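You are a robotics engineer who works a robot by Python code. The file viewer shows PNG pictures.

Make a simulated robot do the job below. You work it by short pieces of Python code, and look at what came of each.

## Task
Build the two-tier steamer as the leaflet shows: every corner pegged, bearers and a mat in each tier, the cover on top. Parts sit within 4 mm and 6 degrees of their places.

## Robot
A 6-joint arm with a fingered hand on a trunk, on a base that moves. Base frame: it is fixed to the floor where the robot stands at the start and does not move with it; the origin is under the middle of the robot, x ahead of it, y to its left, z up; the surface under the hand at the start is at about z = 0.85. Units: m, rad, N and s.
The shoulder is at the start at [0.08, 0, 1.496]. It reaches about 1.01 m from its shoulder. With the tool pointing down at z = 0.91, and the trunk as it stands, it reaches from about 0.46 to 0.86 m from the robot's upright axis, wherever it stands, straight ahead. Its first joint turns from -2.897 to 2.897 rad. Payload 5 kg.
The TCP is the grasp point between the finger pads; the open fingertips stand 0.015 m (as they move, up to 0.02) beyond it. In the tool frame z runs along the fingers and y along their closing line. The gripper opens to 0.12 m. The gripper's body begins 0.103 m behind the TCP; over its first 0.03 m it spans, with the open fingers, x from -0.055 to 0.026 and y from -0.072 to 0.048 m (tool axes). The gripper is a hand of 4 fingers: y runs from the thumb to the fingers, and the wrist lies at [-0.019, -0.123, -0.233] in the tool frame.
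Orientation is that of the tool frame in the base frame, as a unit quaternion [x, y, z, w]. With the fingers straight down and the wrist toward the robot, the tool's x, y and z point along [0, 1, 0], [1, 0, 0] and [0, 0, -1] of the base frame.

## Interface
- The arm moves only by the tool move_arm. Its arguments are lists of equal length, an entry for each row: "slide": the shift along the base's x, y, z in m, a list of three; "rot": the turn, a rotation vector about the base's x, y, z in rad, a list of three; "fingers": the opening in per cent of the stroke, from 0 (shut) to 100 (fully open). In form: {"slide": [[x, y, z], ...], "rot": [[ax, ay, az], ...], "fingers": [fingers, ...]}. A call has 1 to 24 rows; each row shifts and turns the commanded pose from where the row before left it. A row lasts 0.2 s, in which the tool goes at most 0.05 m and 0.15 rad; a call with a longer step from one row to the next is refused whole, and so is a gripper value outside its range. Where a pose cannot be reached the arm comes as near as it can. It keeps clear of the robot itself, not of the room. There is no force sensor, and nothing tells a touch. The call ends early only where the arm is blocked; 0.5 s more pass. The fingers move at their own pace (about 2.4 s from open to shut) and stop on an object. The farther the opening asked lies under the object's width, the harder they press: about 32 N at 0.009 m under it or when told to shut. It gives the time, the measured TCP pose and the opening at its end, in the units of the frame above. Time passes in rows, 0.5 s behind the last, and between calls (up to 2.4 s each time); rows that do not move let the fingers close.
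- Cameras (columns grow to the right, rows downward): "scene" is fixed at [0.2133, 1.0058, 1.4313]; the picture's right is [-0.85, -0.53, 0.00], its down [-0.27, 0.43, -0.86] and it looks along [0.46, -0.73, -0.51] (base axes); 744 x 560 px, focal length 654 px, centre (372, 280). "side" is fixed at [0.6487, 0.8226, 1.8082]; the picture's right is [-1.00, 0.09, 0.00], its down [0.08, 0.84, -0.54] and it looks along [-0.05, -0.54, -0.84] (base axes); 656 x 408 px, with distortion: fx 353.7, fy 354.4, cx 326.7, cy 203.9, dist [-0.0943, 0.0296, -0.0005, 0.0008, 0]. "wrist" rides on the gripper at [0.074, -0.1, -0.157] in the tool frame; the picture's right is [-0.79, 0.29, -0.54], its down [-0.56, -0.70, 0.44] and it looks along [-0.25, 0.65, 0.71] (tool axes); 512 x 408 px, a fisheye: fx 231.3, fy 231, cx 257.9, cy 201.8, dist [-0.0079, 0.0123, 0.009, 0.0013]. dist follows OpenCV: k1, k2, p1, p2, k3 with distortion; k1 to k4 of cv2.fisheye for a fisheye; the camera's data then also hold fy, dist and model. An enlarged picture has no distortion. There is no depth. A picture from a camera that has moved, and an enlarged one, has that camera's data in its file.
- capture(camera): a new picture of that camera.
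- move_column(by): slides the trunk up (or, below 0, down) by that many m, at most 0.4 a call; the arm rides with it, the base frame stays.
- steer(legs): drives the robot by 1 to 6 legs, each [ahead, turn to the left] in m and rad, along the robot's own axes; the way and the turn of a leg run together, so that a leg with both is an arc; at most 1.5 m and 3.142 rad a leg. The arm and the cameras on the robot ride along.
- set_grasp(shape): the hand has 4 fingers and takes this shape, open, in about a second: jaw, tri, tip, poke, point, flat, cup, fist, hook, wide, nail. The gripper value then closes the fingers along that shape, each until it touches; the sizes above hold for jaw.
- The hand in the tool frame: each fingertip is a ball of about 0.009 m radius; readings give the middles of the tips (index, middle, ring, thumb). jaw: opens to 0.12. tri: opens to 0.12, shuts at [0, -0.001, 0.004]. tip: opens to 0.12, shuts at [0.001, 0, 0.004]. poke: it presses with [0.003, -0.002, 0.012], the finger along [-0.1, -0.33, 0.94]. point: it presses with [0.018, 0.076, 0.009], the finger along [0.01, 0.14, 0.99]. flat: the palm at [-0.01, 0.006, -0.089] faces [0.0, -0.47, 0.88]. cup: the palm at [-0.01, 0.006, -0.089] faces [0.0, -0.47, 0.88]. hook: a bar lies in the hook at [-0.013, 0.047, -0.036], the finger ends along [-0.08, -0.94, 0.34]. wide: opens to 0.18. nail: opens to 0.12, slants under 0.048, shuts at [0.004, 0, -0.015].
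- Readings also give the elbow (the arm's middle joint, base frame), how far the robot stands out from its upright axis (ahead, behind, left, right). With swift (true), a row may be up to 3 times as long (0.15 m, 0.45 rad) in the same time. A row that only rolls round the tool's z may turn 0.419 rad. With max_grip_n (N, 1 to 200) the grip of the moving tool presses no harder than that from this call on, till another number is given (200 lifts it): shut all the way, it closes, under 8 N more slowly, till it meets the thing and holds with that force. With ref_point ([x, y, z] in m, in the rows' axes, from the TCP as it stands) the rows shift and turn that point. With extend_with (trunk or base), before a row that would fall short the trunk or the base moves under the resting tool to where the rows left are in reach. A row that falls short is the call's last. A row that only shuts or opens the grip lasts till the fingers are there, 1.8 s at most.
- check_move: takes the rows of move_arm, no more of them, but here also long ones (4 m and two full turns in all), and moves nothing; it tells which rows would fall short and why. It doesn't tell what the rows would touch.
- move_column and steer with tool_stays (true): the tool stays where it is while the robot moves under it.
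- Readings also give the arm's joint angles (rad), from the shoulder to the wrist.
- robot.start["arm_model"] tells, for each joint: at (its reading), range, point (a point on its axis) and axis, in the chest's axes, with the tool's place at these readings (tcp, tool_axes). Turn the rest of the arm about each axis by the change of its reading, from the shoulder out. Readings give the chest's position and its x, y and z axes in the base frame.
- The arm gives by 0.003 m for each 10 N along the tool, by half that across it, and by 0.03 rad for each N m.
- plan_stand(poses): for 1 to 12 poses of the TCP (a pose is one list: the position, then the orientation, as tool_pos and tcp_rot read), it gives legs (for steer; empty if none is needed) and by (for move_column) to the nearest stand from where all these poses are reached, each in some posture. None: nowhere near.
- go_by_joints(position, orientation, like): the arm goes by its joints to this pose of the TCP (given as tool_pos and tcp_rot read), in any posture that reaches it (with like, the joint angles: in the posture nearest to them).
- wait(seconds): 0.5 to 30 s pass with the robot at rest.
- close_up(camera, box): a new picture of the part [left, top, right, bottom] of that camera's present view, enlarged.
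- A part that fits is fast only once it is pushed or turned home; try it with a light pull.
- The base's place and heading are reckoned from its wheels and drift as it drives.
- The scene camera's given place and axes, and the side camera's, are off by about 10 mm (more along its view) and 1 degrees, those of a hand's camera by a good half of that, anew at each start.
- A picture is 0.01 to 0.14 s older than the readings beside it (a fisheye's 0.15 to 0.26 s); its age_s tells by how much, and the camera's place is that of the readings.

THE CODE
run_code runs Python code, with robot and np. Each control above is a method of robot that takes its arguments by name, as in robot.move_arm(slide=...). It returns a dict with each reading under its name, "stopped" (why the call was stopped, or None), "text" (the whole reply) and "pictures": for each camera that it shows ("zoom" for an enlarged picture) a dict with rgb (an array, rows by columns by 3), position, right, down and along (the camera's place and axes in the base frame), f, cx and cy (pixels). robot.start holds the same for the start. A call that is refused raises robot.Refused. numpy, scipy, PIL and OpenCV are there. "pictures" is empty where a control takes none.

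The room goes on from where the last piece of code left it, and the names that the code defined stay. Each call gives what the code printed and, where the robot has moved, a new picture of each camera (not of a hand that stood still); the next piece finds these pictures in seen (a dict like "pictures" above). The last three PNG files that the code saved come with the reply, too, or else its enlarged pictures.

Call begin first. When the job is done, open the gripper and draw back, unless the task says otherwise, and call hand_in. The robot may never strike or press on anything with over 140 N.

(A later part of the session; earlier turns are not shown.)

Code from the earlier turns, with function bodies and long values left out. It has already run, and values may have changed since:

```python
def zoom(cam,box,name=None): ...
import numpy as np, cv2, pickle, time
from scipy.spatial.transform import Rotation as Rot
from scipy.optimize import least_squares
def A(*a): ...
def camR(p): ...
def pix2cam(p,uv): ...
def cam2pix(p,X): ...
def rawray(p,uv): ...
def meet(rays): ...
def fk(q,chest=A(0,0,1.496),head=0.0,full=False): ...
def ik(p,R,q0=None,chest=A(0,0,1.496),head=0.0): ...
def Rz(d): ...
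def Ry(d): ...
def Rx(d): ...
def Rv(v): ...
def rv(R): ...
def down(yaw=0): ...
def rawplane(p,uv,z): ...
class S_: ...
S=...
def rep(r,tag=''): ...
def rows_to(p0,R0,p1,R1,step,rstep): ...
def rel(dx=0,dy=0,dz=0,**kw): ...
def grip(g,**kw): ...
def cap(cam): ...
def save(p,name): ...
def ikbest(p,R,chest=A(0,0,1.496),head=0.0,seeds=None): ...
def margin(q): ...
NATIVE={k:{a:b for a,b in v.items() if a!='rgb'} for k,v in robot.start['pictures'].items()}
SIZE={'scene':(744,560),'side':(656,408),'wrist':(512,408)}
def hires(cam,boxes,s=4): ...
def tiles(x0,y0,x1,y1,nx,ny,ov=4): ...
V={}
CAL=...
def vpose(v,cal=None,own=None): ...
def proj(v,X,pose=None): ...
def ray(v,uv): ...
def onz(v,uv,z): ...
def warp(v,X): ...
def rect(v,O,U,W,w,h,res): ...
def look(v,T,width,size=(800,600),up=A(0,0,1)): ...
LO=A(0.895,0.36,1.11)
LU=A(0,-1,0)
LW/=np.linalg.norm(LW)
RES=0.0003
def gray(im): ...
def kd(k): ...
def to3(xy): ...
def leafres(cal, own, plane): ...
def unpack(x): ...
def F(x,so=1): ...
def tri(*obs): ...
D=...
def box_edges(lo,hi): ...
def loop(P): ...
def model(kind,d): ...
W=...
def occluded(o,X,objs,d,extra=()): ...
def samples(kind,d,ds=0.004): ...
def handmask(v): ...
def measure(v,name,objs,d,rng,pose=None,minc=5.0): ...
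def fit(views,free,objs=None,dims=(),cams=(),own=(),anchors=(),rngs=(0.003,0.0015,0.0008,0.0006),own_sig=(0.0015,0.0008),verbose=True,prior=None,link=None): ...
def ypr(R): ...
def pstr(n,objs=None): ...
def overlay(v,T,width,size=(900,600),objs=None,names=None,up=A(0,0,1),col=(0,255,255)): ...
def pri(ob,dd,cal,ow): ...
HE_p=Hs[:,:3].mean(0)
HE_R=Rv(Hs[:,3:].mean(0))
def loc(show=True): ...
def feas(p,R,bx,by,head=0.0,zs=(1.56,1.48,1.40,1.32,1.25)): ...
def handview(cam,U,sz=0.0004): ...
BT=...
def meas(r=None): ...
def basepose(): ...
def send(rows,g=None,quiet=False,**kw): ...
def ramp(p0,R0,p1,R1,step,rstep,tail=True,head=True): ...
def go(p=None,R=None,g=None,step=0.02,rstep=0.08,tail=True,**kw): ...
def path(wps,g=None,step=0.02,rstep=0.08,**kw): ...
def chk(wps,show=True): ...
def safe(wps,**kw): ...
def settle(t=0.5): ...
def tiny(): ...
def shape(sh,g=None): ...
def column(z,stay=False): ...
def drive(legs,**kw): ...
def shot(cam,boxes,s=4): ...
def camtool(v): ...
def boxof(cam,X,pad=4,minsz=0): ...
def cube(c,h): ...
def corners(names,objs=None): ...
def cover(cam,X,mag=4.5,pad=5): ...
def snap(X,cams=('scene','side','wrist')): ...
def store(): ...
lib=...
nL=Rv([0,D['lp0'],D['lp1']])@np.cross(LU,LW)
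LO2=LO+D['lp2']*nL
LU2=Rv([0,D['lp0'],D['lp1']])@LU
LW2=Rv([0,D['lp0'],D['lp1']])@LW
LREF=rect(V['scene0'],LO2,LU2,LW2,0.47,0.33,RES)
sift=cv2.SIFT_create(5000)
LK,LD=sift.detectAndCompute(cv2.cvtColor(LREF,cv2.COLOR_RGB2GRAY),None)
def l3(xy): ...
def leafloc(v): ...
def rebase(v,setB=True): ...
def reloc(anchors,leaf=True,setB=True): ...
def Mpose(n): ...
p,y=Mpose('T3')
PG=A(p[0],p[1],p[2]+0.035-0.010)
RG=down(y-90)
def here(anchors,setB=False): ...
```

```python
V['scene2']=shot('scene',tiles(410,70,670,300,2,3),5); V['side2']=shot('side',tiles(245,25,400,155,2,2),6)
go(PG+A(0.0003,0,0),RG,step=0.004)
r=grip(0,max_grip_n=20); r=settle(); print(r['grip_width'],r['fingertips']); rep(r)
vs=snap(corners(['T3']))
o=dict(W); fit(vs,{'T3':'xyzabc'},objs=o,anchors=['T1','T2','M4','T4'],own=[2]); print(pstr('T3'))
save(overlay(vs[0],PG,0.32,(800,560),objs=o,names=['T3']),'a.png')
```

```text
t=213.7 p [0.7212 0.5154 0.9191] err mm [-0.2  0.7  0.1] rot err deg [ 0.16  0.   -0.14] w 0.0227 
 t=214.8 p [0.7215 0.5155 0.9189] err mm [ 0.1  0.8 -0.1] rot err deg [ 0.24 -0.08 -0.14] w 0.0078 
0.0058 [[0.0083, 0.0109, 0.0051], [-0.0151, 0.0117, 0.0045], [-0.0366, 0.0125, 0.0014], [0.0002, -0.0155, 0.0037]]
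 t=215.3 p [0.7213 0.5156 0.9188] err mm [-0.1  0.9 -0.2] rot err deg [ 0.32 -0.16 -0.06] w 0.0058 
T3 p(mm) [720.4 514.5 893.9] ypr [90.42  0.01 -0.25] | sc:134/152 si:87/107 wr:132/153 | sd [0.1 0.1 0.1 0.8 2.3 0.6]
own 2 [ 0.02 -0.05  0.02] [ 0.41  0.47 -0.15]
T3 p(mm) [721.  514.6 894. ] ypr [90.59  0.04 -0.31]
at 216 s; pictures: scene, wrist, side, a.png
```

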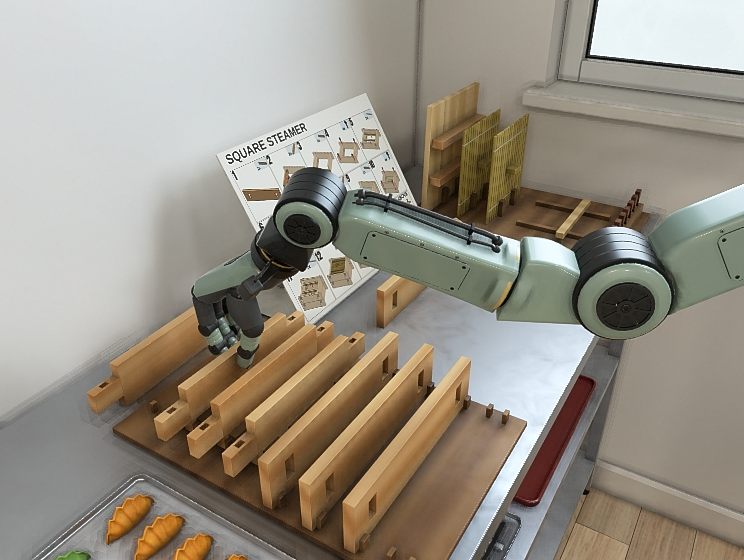

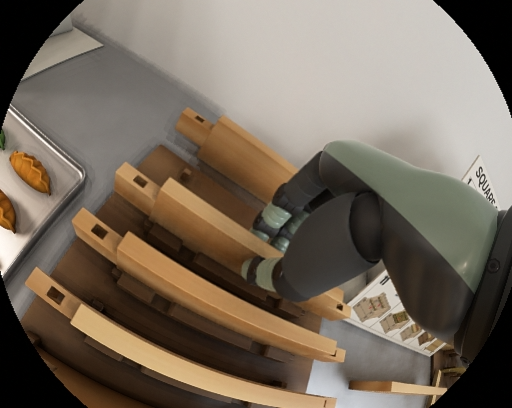

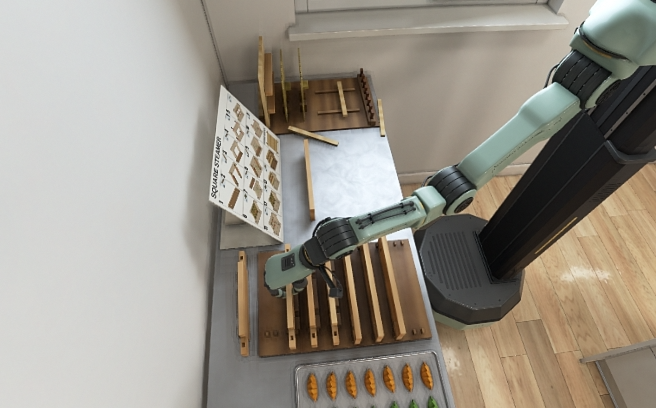

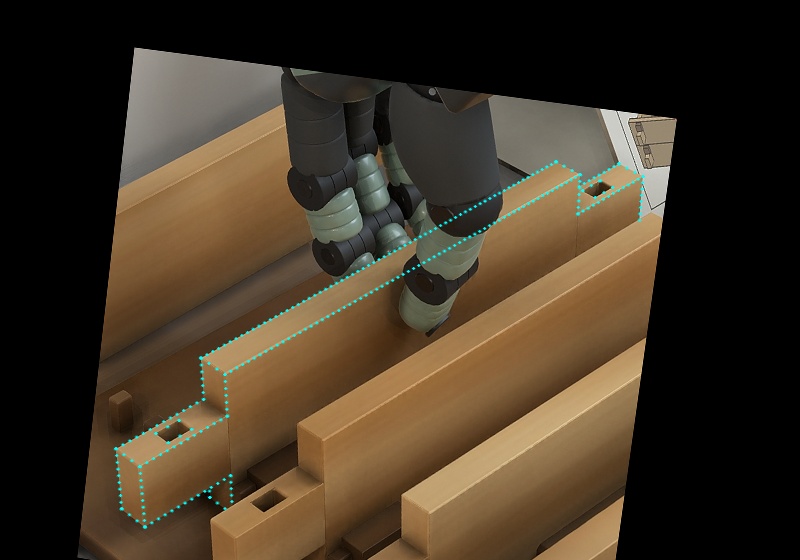

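```python
lib=r'''
def attach(n,v=None,objs=None):
    k,p,R=(objs or W)[n]; tp,tR=camtool(v) if v is not None else (S.p,S.R)
    S.held=(n,tR.T@(p-tp),tR.T@R)
def follow():
    n,p,R=S.held; W[n]=[W[n][0],S.p+S.R@p,S.R@R]
def toolfor(p,R):
    n,hp,hR=S.held; Rt=R@hR.T; return np.array(p)-Rt@hp,Rt
def heldstr():
    n,p,R=S.held; return '%s in tool %s, rot %s'%(n,np.round(p*1000,1),np.round(np.degrees(rv(R@np.round(R).T)),2))
'''
open('lib8.py','w').write(lib); exec(lib)
W['T3']=o['T3']; attach('T3'); print(heldstr())
rel(dz=0.025,step=0.003); rel(dz=0.07,step=0.01); follow()
vs=snap(corners(['T3'])); print(S.last['grip_width'],S.last['fingertips'])
fit(vs,{'T3':'xyzabc'},anchors=['T1','T2','M4','T4'],own=[2],rngs=(0.006,0.003,0.0015,0.0007)); attach('T3',vs[2]); print(heldstr())
save(overlay(vs[0],W['T3'][1],0.32,(800,560),names=['T3']),'a.png')
```

```text
T3 in tool [-0.1 -0.9 25.1], rot [-0.25 -0.01  0.17]
 t=218.2 p [0.7205 0.5144 0.945 ] err mm [-0.8 -0.3  1. ] rot err deg [-0.08  0.4  -0.14] w 0.0057 
 t=221.0 p [0.7223 0.5146 1.0158] err mm [1.  0.  1.8] rot err deg [-0.08  0.4  -0.14] w 0.0052 
0.0052 [[0.0073, 0.0124, 0.0053], [-0.0151, 0.0117, 0.0045], [-0.0342, 0.0103, 0.0001], [-0.0002, -0.0149, 0.0034]]
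T3 p(mm) [720.5 513.4 988.8] ypr [88.2   1.77  0.83] | sc:154/169 si:72/100 wr:128/155 | sd [0.1 0.1 0.1 0.8 2.2 0.7]
own 2 [-0.01  0.02 -0.02] [ 0.02 -0.37 -0.23]
T3 in tool [-1.6 -1.4 25.1], rot [ 0.61 -1.65  2.31]
at 222 s; pictures: scene, wrist, side, a.png
```

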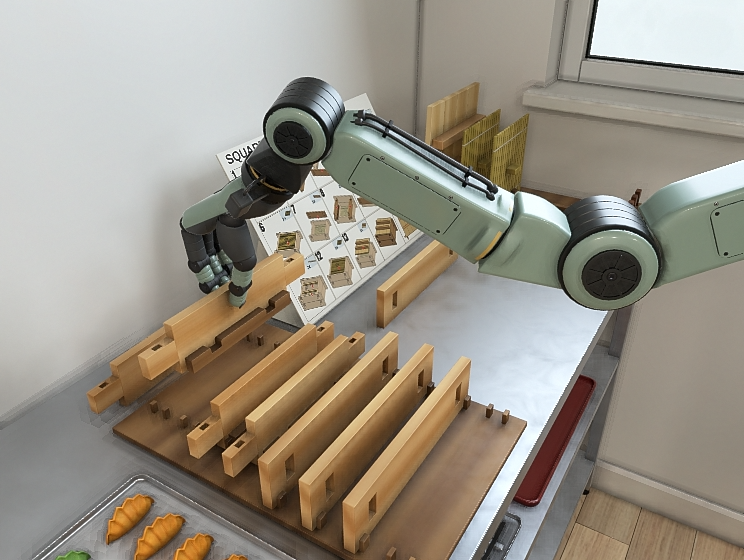

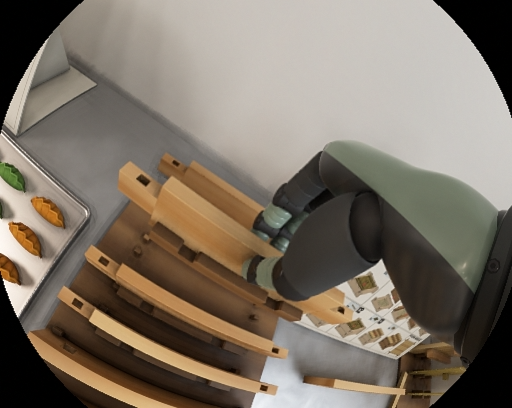

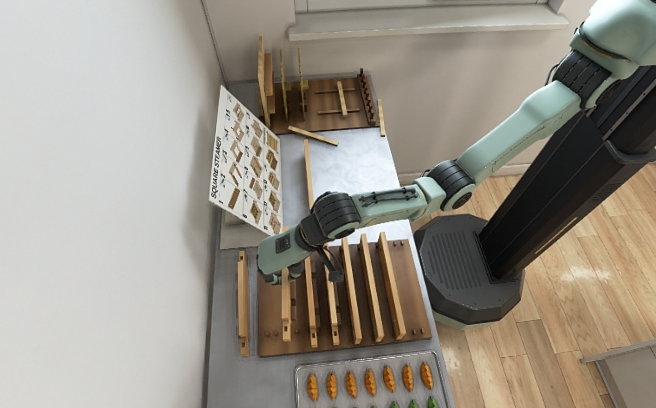

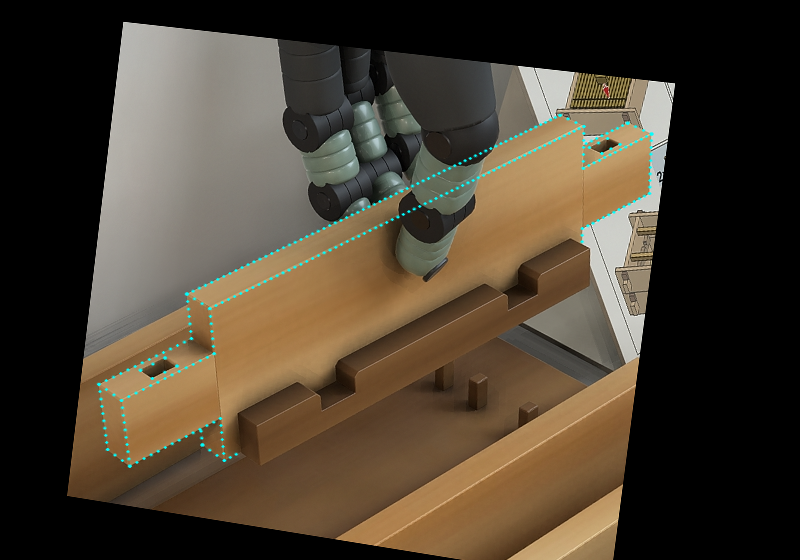

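```python
o=dict(W); o['L']=['Tl',W['T3'][1],W['T3'][2]]
fit(vs,{},objs=o,anchors=['L'],dims=['Lw','Lh','LL','nx','nw','nd'],rngs=(0.003,0.0015,0.0008))
save(overlay(vs[0],W['T3'][1]-A(0,0,0.02),0.2,(800,500),objs=o,names=['L']),'a.png')
def yawof(n): return ypr(W[n][2])[0]
def slotT(M,side,back=0.0,dz=0.0):
    # side +1: left (y+), -1: right.  Gives the tenon board's pose, 'back' metres short of home
    k,p,R=W[M]; yw=(yawof(M)%180)-90; Rb=Rz(yw)
    c=p+Rb@A(-0.105-back,side*0.105,dz)
    return c,Rz(yw+(180 if side>0 else 0))
safe([((0.55,0.30,1.015),S.R)])
column(1.555,stay=True)
pT,RT=slotT('M1',-1,back=0.042+0.015,dz=0.03); tp,tR=toolfor(pT,RT)
wps=[((0.50,0.14,1.01),down(-45)),((tp[0],tp[1]+0.01,1.0),tR),(tp,tR)]
chk(wps)
```

```text
{'Lw': np.float64(11.65), 'Lh': np.float64(18.29), 'LL': np.float64(180.19), 'nx': np.float64(49.54), 'nw': np.float64(18.49), 'nd': np.float64(8.84)}
 t=226.2 p [0.5508 0.3003 1.0164] err mm [0.8 0.3 1.4] rot err deg [-0.    0.32 -0.14] w 0.0037 
column 1.552 t=230.4 p [0.55   0.2998 1.0157] err mm [ 0.  -0.2  0.7] rot err deg [-0.08  0.4  -0.14] w 0.0051 
every row is in reach
at 230 s; pictures: scene, wrist, side, a.png
```

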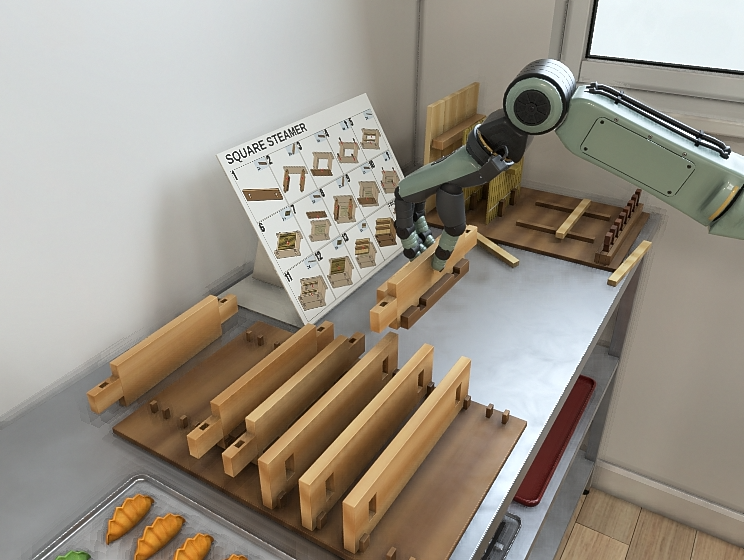

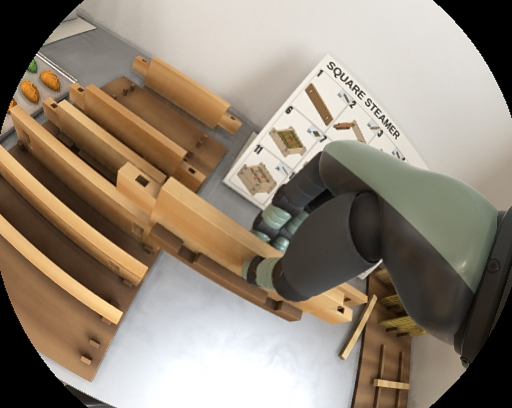

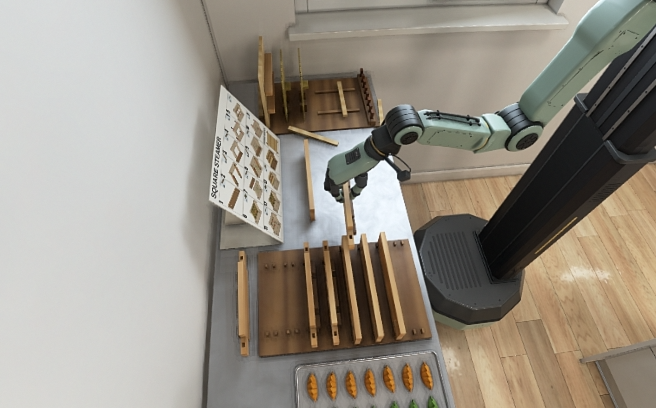

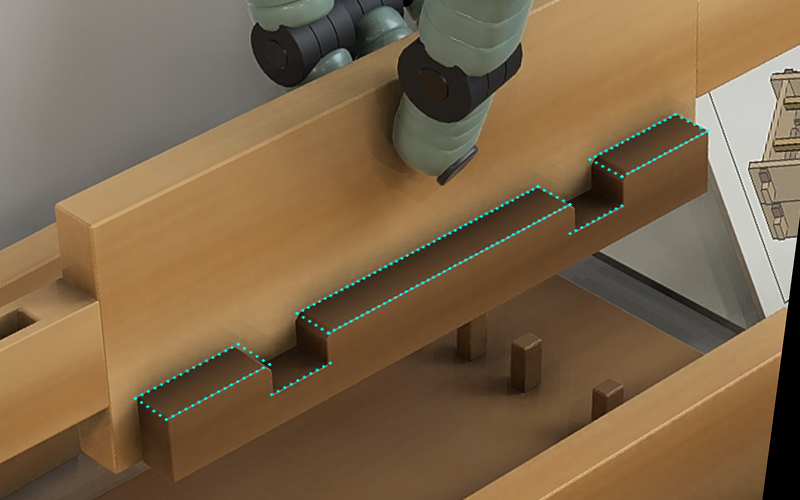

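```python
path(wps,step=0.015,rstep=0.06); follow()
def obs(n,others=(),anch=(),cams=('scene','side','wrist'),rngs=(0.004,0.002,0.001,0.0006),X=None,odof='xyzabc',verbose=True):
    follow(); X=corners([n]+list(others)) if X is None else X
    vs=snap(X,cams); wi=[i for i,v in enumerate(vs) if v['cam']=='wrist']
    fr={n:'xyzabc'}; fr.update({k:odof for k in others})
    fit(vs,fr,anchors=anch,own=wi,own_sig=(0.003,0.002),rngs=rngs,verbose=verbose)
    if wi:
        attach(n,vs[wi[0]]); p,R=camtool(vs[wi[0]]); S.dev=(p-S.p,rv(R@S.R.T))
        if verbose: print(heldstr(),'| true-cmd',np.round(S.dev[0]*1000,2),np.round(np.degrees(S.dev[1]),2))
    return vs
vs=obs('T3',['M1'])
save(overlay(vs[0],(0.55,0.06,0.9),0.32,(800,560),names=['T3','M1']),'a.png')
save(overlay(vs[2],(0.61,0.04,0.9),0.2,(800,560),names=['T3','M1']),'b.png')
```

```text
t=238.6 p [0.4843 0.0262 0.9386] err mm [-0.7  0.4 -0.7] rot err deg [0.14 0.06 0.01] w 0.0047 
T3 p(mm) [484.2  28.4 913.4] ypr [ 0.86 -0.52  1.17] | sc:158/175 si:151/179 wr:134/157 | sd [0.1 0.1 0.1 2.8 0.9 1.1]
M1 p(mm) [644.7 133.8 884.4] ypr [90.58  0.05  0.03] | sc:185/193 si:162/207 wr:90/91 | sd [0.  0.1 0.1 0.9 1.2 0.4]
own 2 [ 0.   -0.02  0.13] [ 1.36  0.12 -0.41]
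T3 in tool [-1.4 -1.9 25.4], rot [ 1.68 -1.05  2.03] | true-cmd [-0.07  0.96 -0.53] [ 0.09  0.06 -0.05]
at 239 s; pictures: scene, wrist, side, a.png, b.png
```

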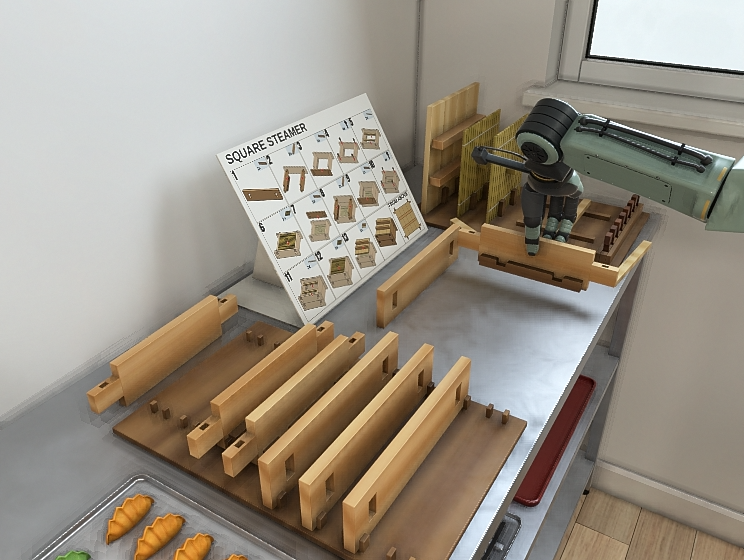

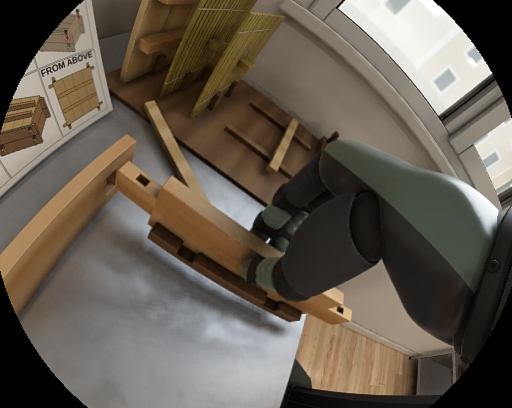

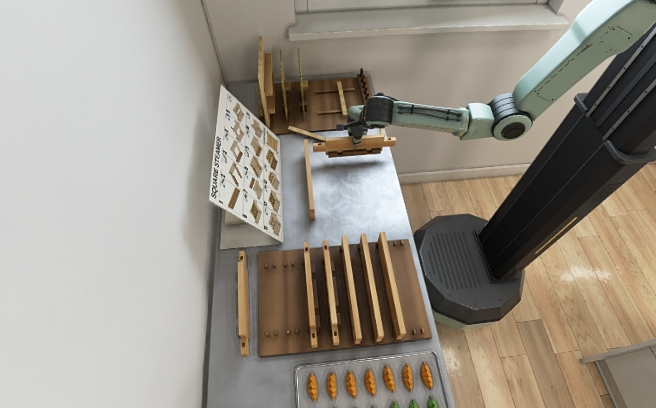

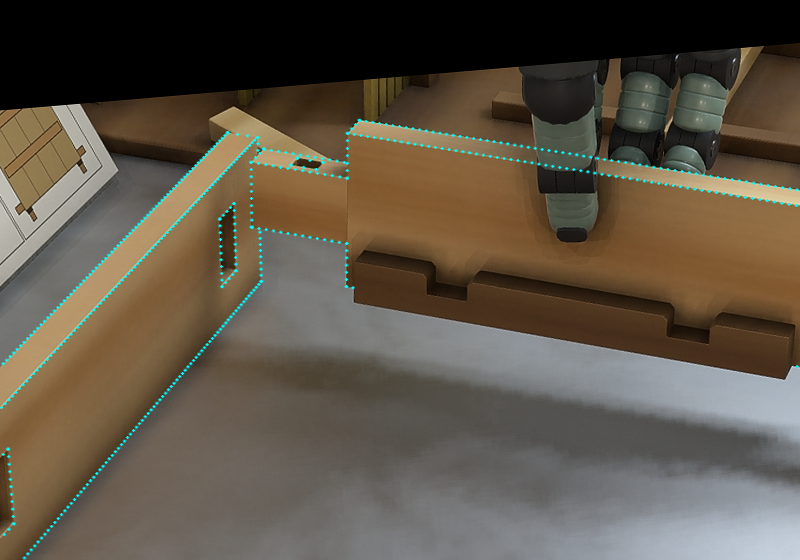

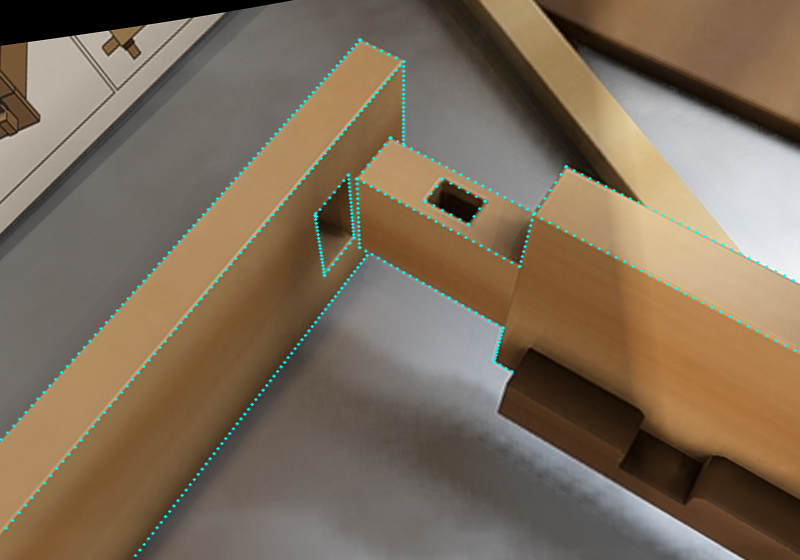

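```python
def trim(a=0.6):
    S.p=S.p+a*S.dev[0]; S.R=Rv(S.dev[1])@S.R
def gapT(T,M,side):
    k,pm,Rm=W[M]; k,p,R=W[T]
    Rb=Rm@Rz(-90) if abs(yawof(M)-90)<45 else Rm@Rz(90)   # x through the board, y along it
    Rt=R if (R[:,0]@Rb[:,0])>0 else R@Rz(180)
    c=pm+Rb@A(0,side*0.105,0); out={}
    for nm,s in (('far',1),('near',-1)):
        tip=Rb.T@(p+Rt@A(s*0.140,0,0)-c); sh=Rb.T@(p+Rt@A(s*0.098,0,0)-c); out[nm]=(tip,sh)
    e=ypr(Rb.T@Rt); nm='far' if (p-pm)@Rb[:,0]<0 else 'near'; s=1 if nm=='far' else -1
    tip,sh=out[nm]
    print('%s in %s: tip depth %.1f (home 42)  lat %.2f vert %.2f | shoulder lat %.2f vert %.2f | yaw,pitch,roll %s'%(T,M,(s*tip[0]+0.007)*1000,tip[1]*1000,tip[2]*1000,sh[1]*1000,sh[2]*1000,np.round(e,2)))
    return tip,sh,e
trim(0.8)
pT,RT=slotT('M1',-1,back=0.042+0.006,dz=0.002); tp,tR=toolfor(pT,RT)
go(tp,tR,step=0.004,rstep=0.01)
vs=obs('T3',['M1']); gapT('T3','M1',-1); tiny()
```

```text
t=241.4 p [0.4931 0.0262 0.9128] err mm [-0.6  0.   1. ] rot err deg [0.18 0.15 0.21] w 0.0047 
T3 p(mm) [493.3  28.1 886.7] ypr [0.81 0.13 0.23] | sc:160/174 si:139/182 wr:135/157 | sd [0.1 0.1 0.1 2.8 0.9 1. ]
M1 p(mm) [644.7 133.8 884.3] ypr [90.57  0.05  0.02] | sc:177/187 si:165/207 wr:86/88 | sd [0.  0.2 0.1 0.9 1.2 0.4]
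own 2 [-0.   -0.07  0.02] [ 1.03  0.21 -0.33]
T3 in tool [-1.2 -1.9 25.4], rot [ 1.64 -1.11  2.06] | true-cmd [0.41 0.76 0.31] [0.27 0.08 0.27]
T3 in M1: tip depth -5.5 (home 42)  lat 1.44 vert 1.91 | shoulder lat 1.26 vert 2.00 | yaw,pitch,roll [0.24 0.12 0.28]
at 242 s; pictures: scene, wrist, side, t.png
```

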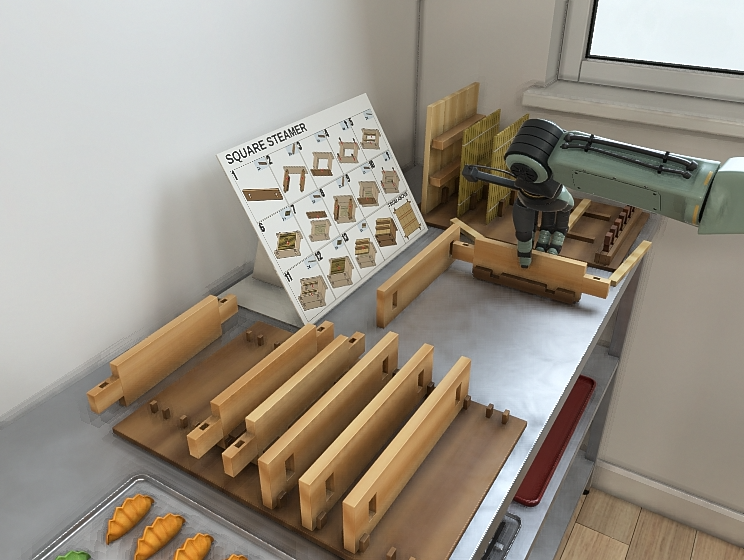

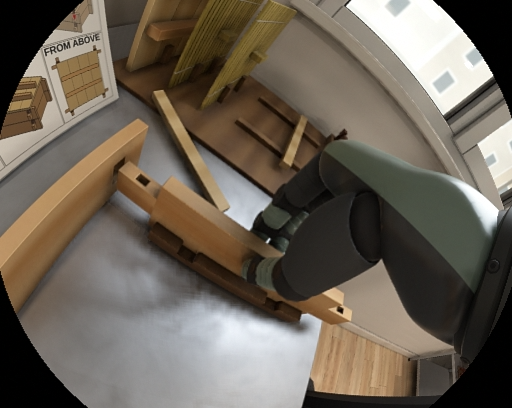

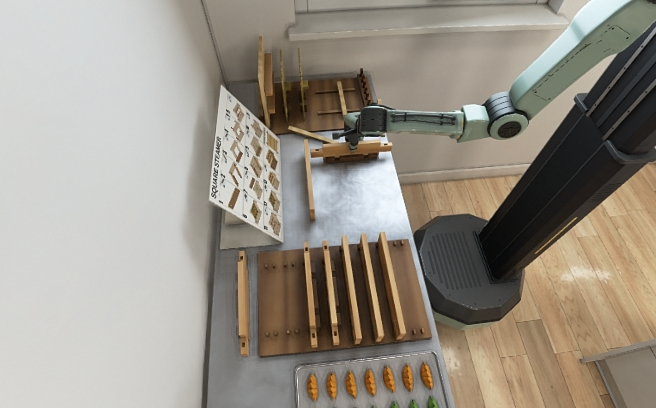

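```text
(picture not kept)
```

```python
trim(0.7)
pT,RT=slotT('M1',-1,back=0.042+0.003,dz=-0.0002); tp,tR=toolfor(pT,RT)
go(tp,tR,step=0.001,rstep=0.002)
vs=obs('T3',['M1']); gapT('T3','M1',-1)
def mort(M,side): 
    k,p,R=W[M]; Rb=Rz(yawof(M)%180-90); return p+Rb@A(-0.007,side*0.105,0)
def closeview(cam,T,half,names,own=None,size=(700,700)):
    v=shot(cam,[boxof(cam,cube(T,half),2)],6)
    if own is not None: v['own']=own
    return overlay(v,T,half*3,size,names=names),v
l,v=closeview('wrist',mort('M1',-1),0.022,['T3','M1'],vs[2]['own']); l2,v2=closeview('scene',mort('M1',-1),0.022,['T3','M1'])
save(np.hstack([l['rgb'],l2['rgb']]),'a.png')
```

```text
t=243.1 p [0.4962 0.0264 0.9087] err mm [-0.4  0.2 -0.9] rot err deg [-0.31 -0.15 -0.28] w 0.0047 
T3 p(mm) [496.6  27.6 884.2] ypr [ 0.34 -0.    0.1 ] | sc:155/174 si:144/181 wr:134/157 | sd [0.1 0.1 0.1 2.8 0.9 1.1]
M1 p(mm) [644.7 133.8 884.3] ypr [90.58  0.05  0.01] | sc:179/185 si:158/206 wr:85/86 | sd [0.  0.2 0.1 0.9 1.2 0.4]
own 2 [ 0.04 -0.05  0.08] [ 0.88  0.5  -0.87]
T3 in tool [-1.3 -1.9 25.3], rot [ 1.95 -1.26  2.07] | true-cmd [ 0.88  0.35 -0.03] [-0.21 -0.17 -0.22]
T3 in M1: tip depth -2.1 (home 42)  lat -0.20 vert -0.26 | shoulder lat -0.03 vert -0.27 | yaw,pitch,roll [-0.24 -0.01  0.15]
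at 244 s; pictures: scene, wrist, side, a.png
```

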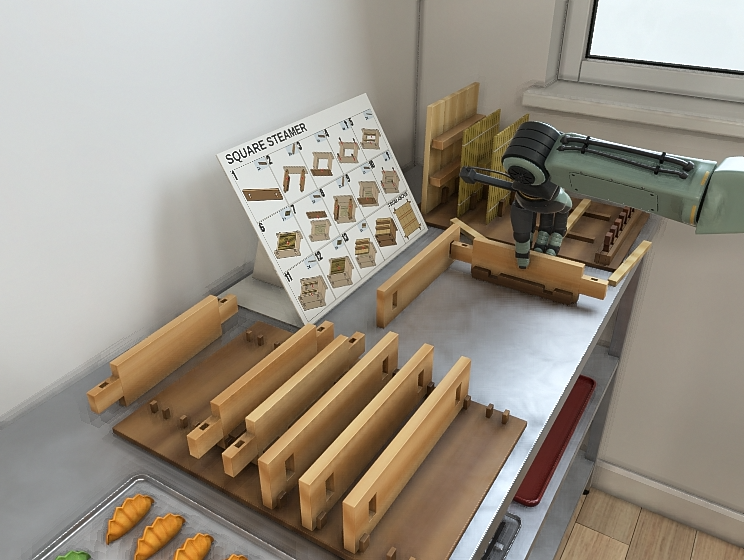

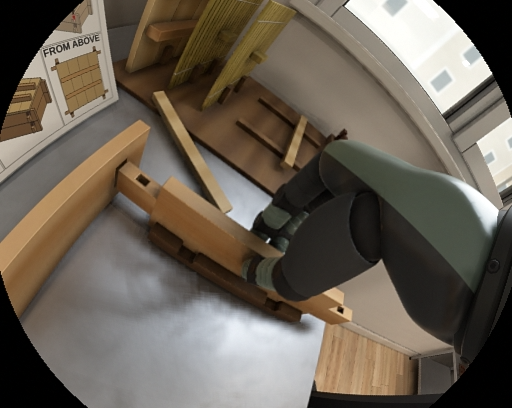

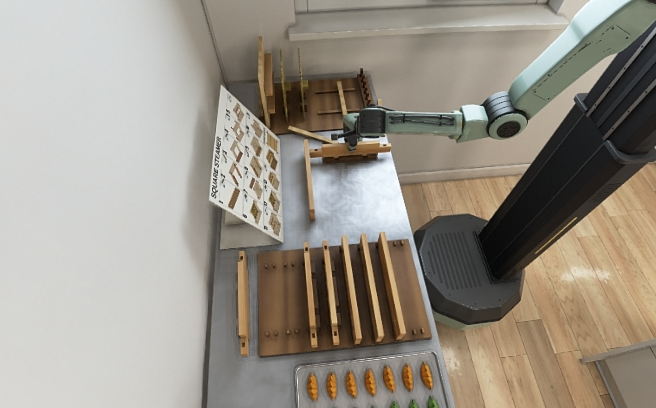

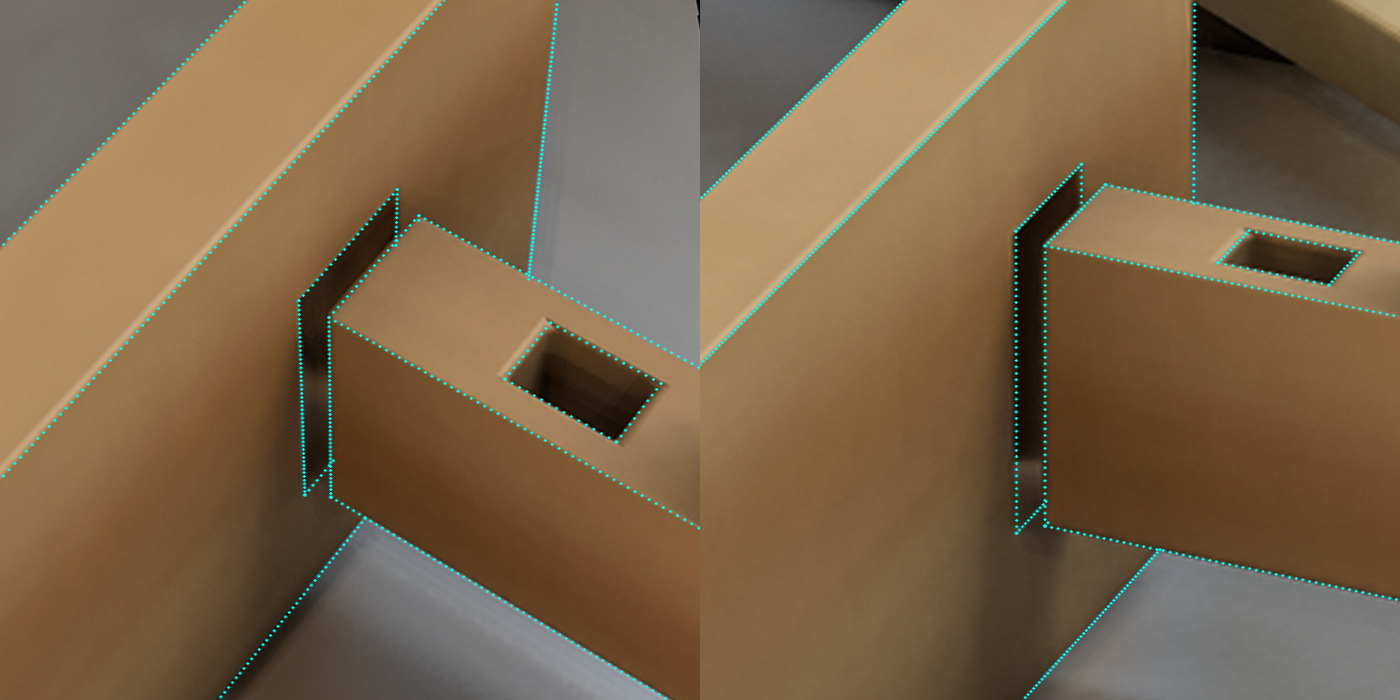

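```python
def fwd(M,d,lat=0.0,dz=0.0,step=0.001):
    Rb=Rz(yawof(M)%180-90); go(S.p+Rb@A(d,lat,dz),step=step,tail=False)
fwd('M1',0.0045,lat=0.0003,dz=-0.0002)
vs=obs('T3',['M1']); gapT('T3','M1',-1)
save(overlay(vs[2],mort('M1',-1),0.1,(600,500),names=['T3','M1']),'a.png')
```

```text
t=244.8 p [0.4993 0.0257 0.9094] err mm [-1.8 -0.9 -0. ] rot err deg [-0.31 -0.15 -0.28] w 0.0046 
T3 p(mm) [499.5  27.7 884.2] ypr [0.48 0.   0.07] | sc:157/174 si:138/161 wr:136/157 | sd [0.1 0.1 0.1 2.8 0.9 1.1]
M1 p(mm) [644.7 133.7 884.3] ypr [90.59  0.04  0.03] | sc:184/185 si:157/207 wr:84/85 | sd [0.  0.1 0.1 0.9 1.2 0.4]
own 2 [ 0.03 -0.04  0.13] [ 1.63 -0.04  0.22]
T3 in tool [-1.4 -2.  25.3], rot [ 1.97 -1.19  1.87] | true-cmd [-0.59  0.06  0.16] [-0.27 -0.08 -0.28]
T3 in M1: tip depth 0.7 (home 42)  lat 0.24 vert -0.18 | shoulder lat 0.32 vert -0.19 | yaw,pitch,roll [-0.1  -0.02  0.11]
at 245 s; pictures: scene, wrist, side, a.png
```

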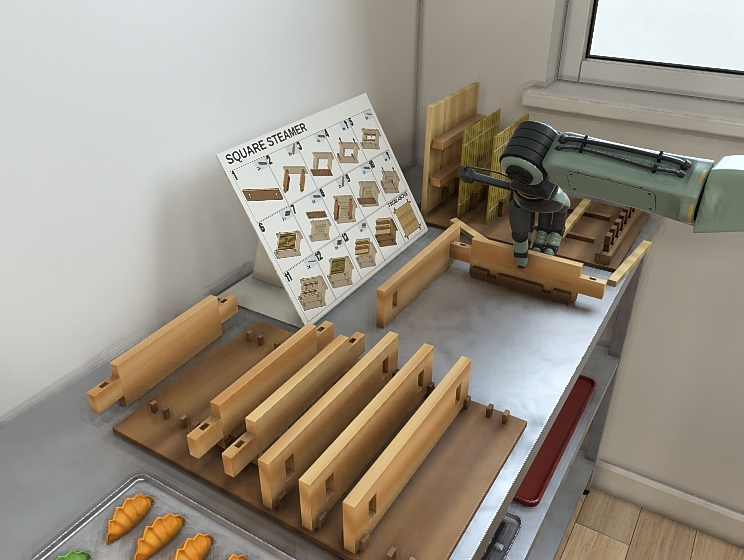

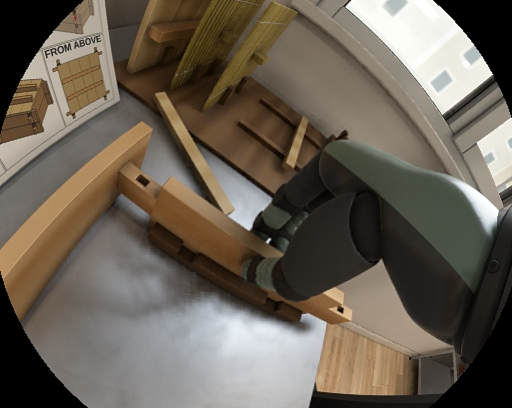

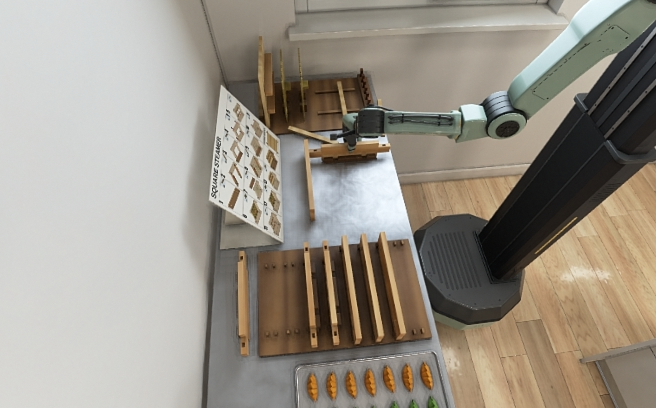

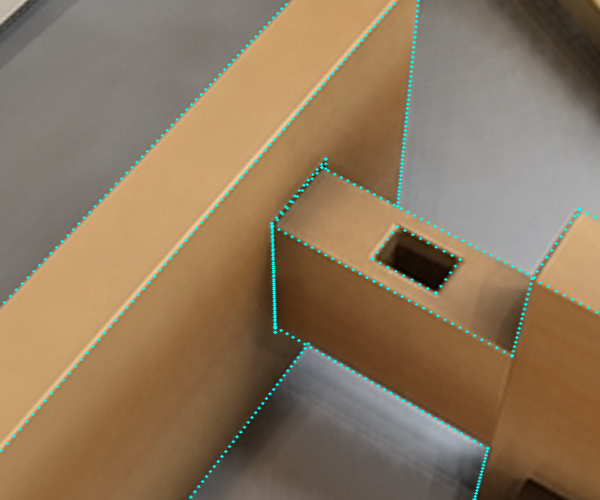

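```python
def moved(n,ref):
    k,p,R=W[n]; X=cube(np.zeros(3),(0.14,0.007,0.035))
    return np.linalg.norm((X@R.T+p)-(X@ref[2].T+ref[1]),axis=1).max()
def insertT(T,M,side,stages,others=(),lim=0.0015,gain=0.6):
    for d in stages:
        tip,sh,e=gapT(T,M,side); ref=list(W[M])
        fwd(M,d,lat=float(np.clip(-gain*(tip[1]+sh[1])/2,-0.0005,0.0005)))
        vs=obs(T,[M]+list(others),verbose=False); m=moved(M,ref); print('   ',pstr(M),'moved %.1f'%(m*1000),'dev',np.round(S.dev[0]*1000,1))
        if m>lim: break
    gapT(T,M,side); return vs
vs=insertT('T3','M1',-1,[0.003,0.005,0.008,0.010])
save(overlay(vs[2],mort('M1',-1),0.12,(600,500),names=['T3','M1']),'a.png')
```

```text
T3 in M1: tip depth 0.7 (home 42)  lat 0.24 vert -0.18 | shoulder lat 0.32 vert -0.19 | yaw,pitch,roll [-0.1  -0.02  0.11]
 t=246.1 p [0.5028 0.0264 0.9093] err mm [-1.3 -0.  -0.1] rot err deg [-0.31 -0.15 -0.28] w 0.0046 
    M1 p(mm) [644.7 133.7 884.3] ypr [90.58  0.05  0.02] moved 0.0 dev [-0.2  0.9  0.7]
T3 in M1: tip depth 4.1 (home 42)  lat 0.04 vert 0.06 | shoulder lat 0.34 vert 0.09 | yaw,pitch,roll [-0.41  0.05 -0.01]
 t=248.0 p [0.509  0.0259 0.9113] err mm [-0.1 -0.5  1.9] rot err deg [-0.31 -0.15 -0.28] w 0.0046 
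    M1 p(mm) [644.7 133.8 884.3] ypr [90.56  0.06  0.04] moved 0.1 dev [-0.3  0.1  1.1]
T3 in M1: tip depth 9.1 (home 42)  lat -0.26 vert 0.19 | shoulder lat -0.13 vert 0.30 | yaw,pitch,roll [-0.18  0.14  0.07]
 t=250.8 p [0.5169 0.0266 0.9096] err mm [-0.2  0.1  0.2] rot err deg [-0.31 -0.15 -0.28] w 0.0046 
    M1 p(mm) [644.8 133.8 884.3] ypr [90.6   0.03  0.03] moved 0.2 dev [0.9 0.  0.3]
T3 in M1: tip depth 18.0 (home 42)  lat -0.15 vert -0.04 | shoulder lat -0.02 vert -0.06 | yaw,pitch,roll [-0.18 -0.02  0.17]
 t=253.6 p [0.5266 0.0259 0.9095] err mm [-0.5 -0.9  0.1] rot err deg [-0.31 -0.15 -0.28] w 0.0044 
    M1 p(mm) [644.8 133.8 884.3] ypr [90.62  0.05  0.  ] moved 0.1 dev [-0.1 -0.2  0.1]
T3 in M1: tip depth 26.9 (home 42)  lat -0.16 vert -0.31 | shoulder lat -0.07 vert -0.30 | yaw,pitch,roll [-0.12  0.01  0.19]
at 254 s; pictures: scene, wrist, side, a.png
```

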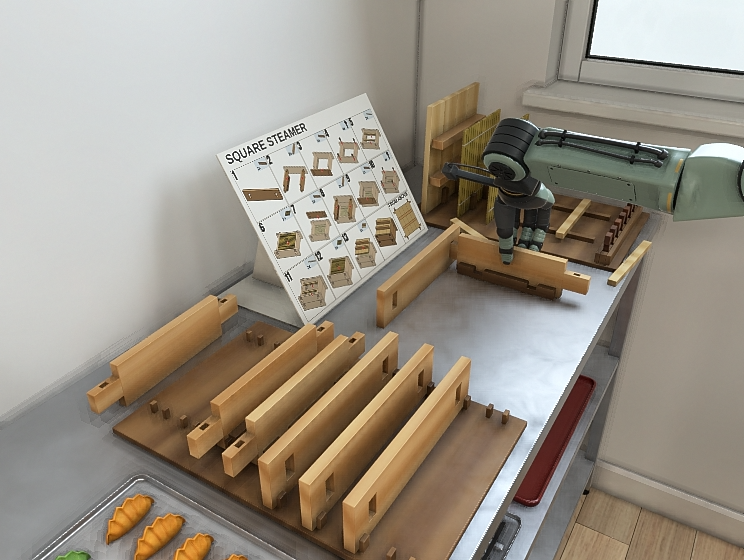

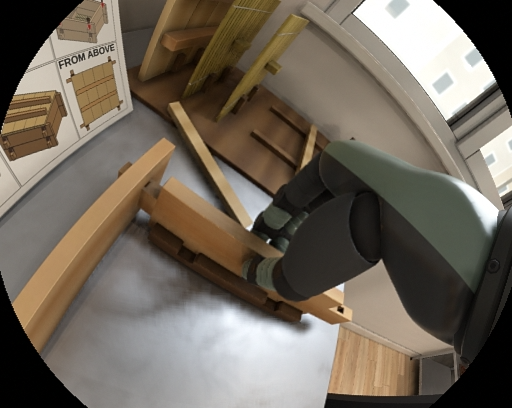

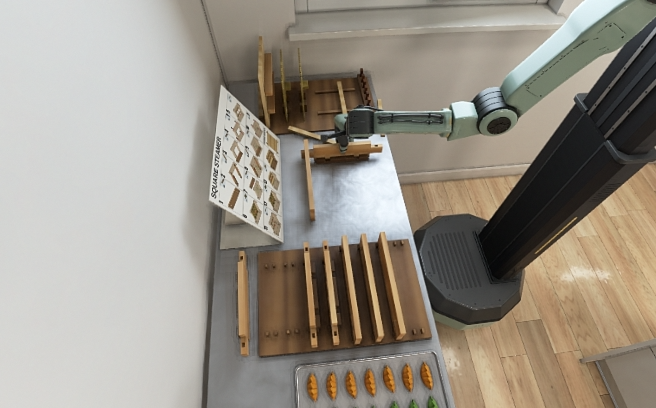

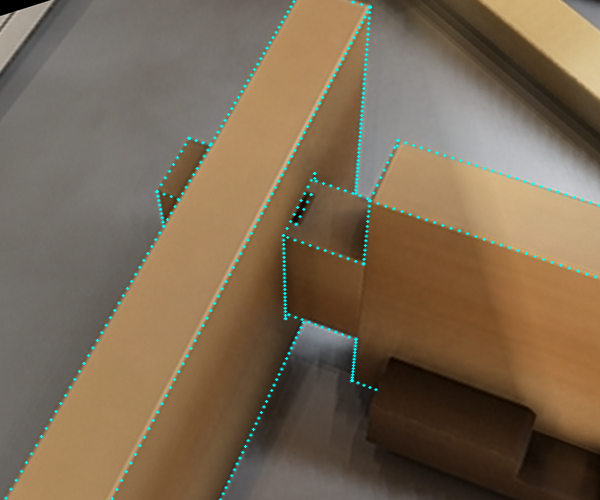

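```python
S.p=S.p+A(0,0,0.0003); fwd('M1',0.001,dz=-0.0006)
vs=insertT('T3','M1',-1,[0.008,0.0045,0.002])
save(overlay(vs[2],mort('M1',-1),0.12,(600,500),names=['T3','M1']),'a.png')
```

```text
t=254.6 p [0.5273 0.0271 0.9101] err mm [-0.8  0.3  1. ] rot err deg [-0.31 -0.15 -0.28] w 0.0044 
T3 in M1: tip depth 26.9 (home 42)  lat -0.16 vert -0.31 | shoulder lat -0.07 vert -0.30 | yaw,pitch,roll [-0.12  0.01  0.19]
 t=256.6 p [0.5351 0.0256 0.9097] err mm [-1.  -1.3  0.6] rot err deg [-0.31 -0.15 -0.28] w 0.0056 
    M1 p(mm) [645.2 134.1 884.2] ypr [90.81  0.04  0.05] moved 0.9 dev [-0.5 -1.4  0.8]
T3 in M1: tip depth 35.4 (home 42)  lat -0.09 vert 0.47 | shoulder lat -0.32 vert 0.36 | yaw,pitch,roll [ 0.31 -0.15 -0.  ]
 t=258.4 p [0.5399 0.0257 0.9092] err mm [-0.7 -1.4  0.1] rot err deg [-0.08 -0.26 -0.27] w 0.0051 
    M1 p(mm) [645.2 134.2 884.2] ypr [90.84  0.03  0.09] moved 0.1 dev [ 0.5 -1.   0.6]
T3 in M1: tip depth 40.8 (home 42)  lat -0.48 vert 0.11 | shoulder lat -0.41 vert 0.03 | yaw,pitch,roll [-0.1  -0.11  0.27]
 t=259.7 p [0.5417 0.0244 0.9108] err mm [-0.9 -3.   1.7] rot err deg [-0.08 -0.15 -0.27] w 0.0047 
    M1 p(mm) [645.2 134.1 884.2] ypr [90.86  0.06  0.07] moved 0.2 dev [-0.1 -1.5  0.6]
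T3 in M1: tip depth 42.2 (home 42)  lat -0.34 vert -0.01 | shoulder lat -0.31 vert -0.06 | yaw,pitch,roll [-0.04 -0.06  0.29]
at 260 s; pictures: scene, wrist, side, a.png
```

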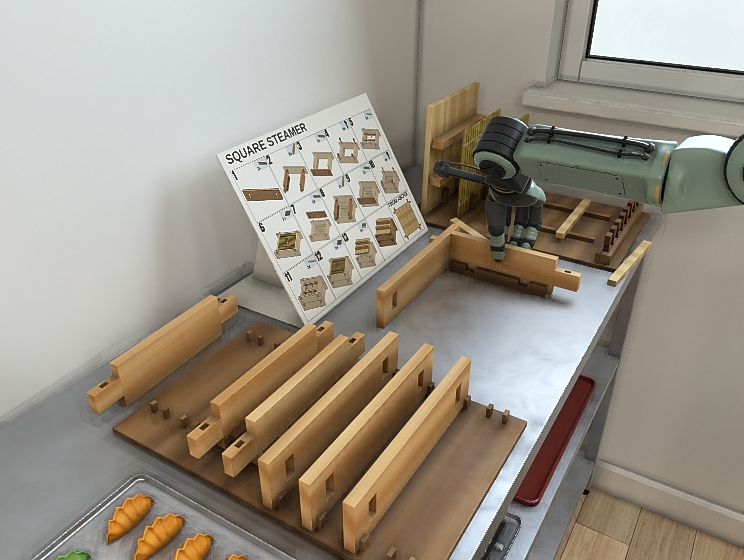

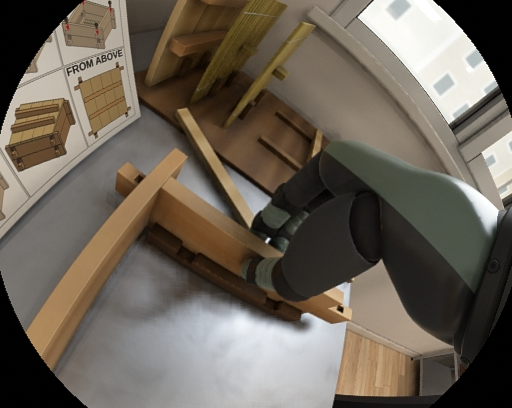

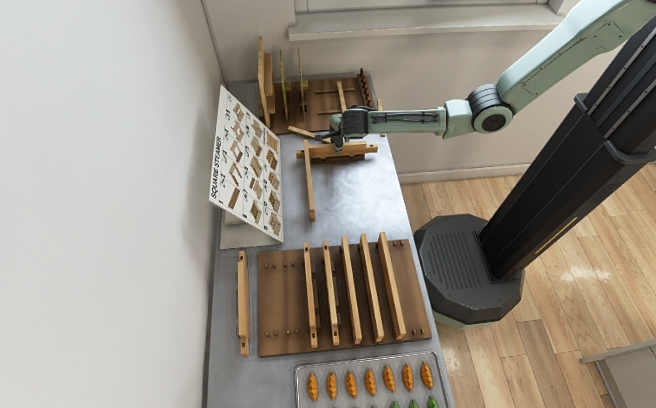

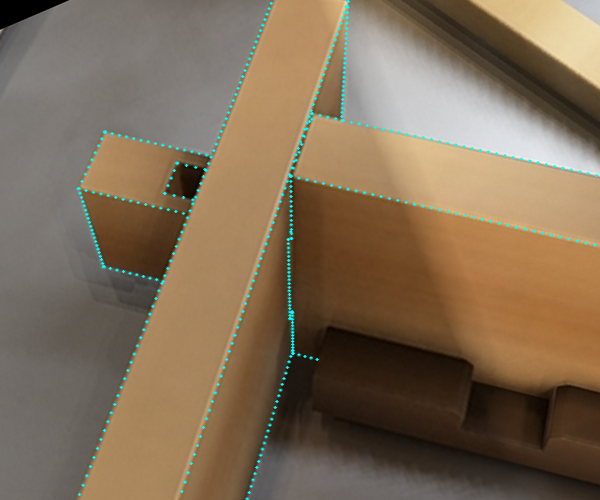

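```python
def release(gs=(8,12,16,24)):
    for g in gs: grip(g,quiet=True)
    r=settle(); print('open',r['grip_width'],r['fingertips']); S.held=None
release()
rel(dz=0.05,step=0.005)
vs=snap(corners(['T3','M1']))
fit(vs,{'T3':'xyzabc','M1':'xyzabc'},own=[2],own_sig=(0.003,0.002)); gapT('T3','M1',-1); rebase(vs[2],False); tiny()
```

```text
open 0.0284 [[0.0078, 0.0229, 0.0054], [-0.0139, 0.0239, 0.0049], [-0.0364, 0.0237, -0.0005], [0.0002, -0.0241, 0.0037]]
 t=266.9 p [0.5401 0.0282 0.9582] err mm [-2.5  0.8 -0.9] rot err deg [-0.08 -0.15 -0.27] w 0.0284 
T3 p(mm) [542.   27.5 884.3] ypr [0.69 0.01 0.07] | sc:123/151 si:124/159 wr:111/138 | sd [0.1 0.2 0.1 3.1 1.  1.1]
M1 p(mm) [645.3 134.1 884.2] ypr [90.89  0.03  0.07] | sc:168/173 si:144/190 wr:101/107 | sd [0.1 0.2 0.1 1.  1.3 0.4]
own 2 [ 0.05 -0.02  0.04] [0.63 0.59 0.56]
T3 in M1: tip depth 42.1 (home 42)  lat -0.47 vert 0.04 | shoulder lat -0.33 vert 0.00 | yaw,pitch,roll [-0.2  -0.06  0.11]
true-cmd [-0.71  1.07  0.26] [-0.1  -0.19 -0.29]
at 267 s; pictures: scene, wrist, side, t.png
```

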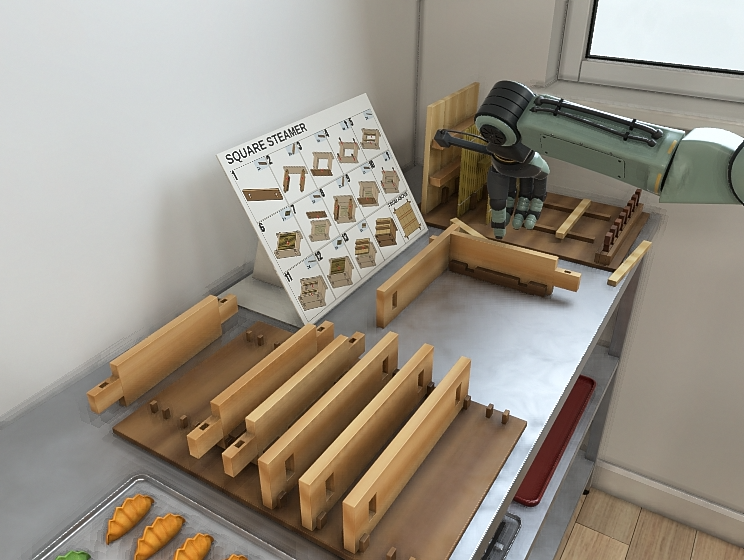

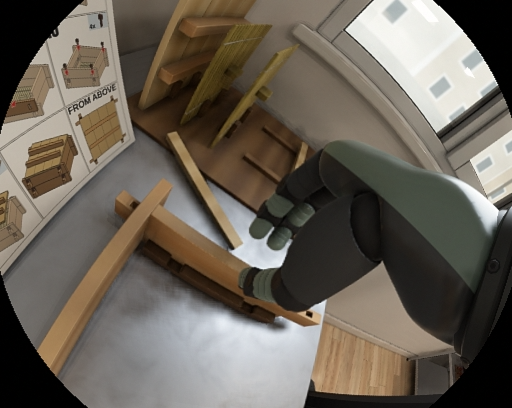

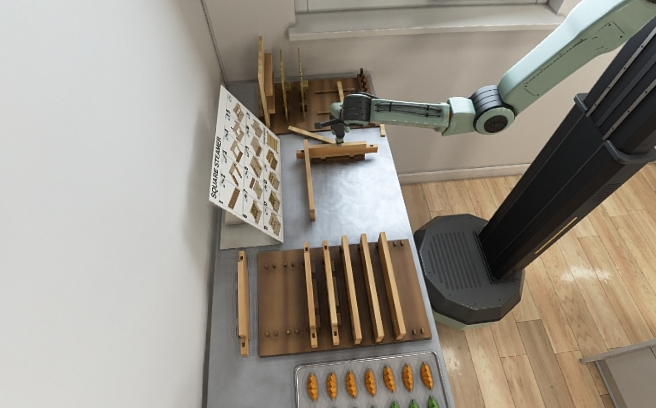

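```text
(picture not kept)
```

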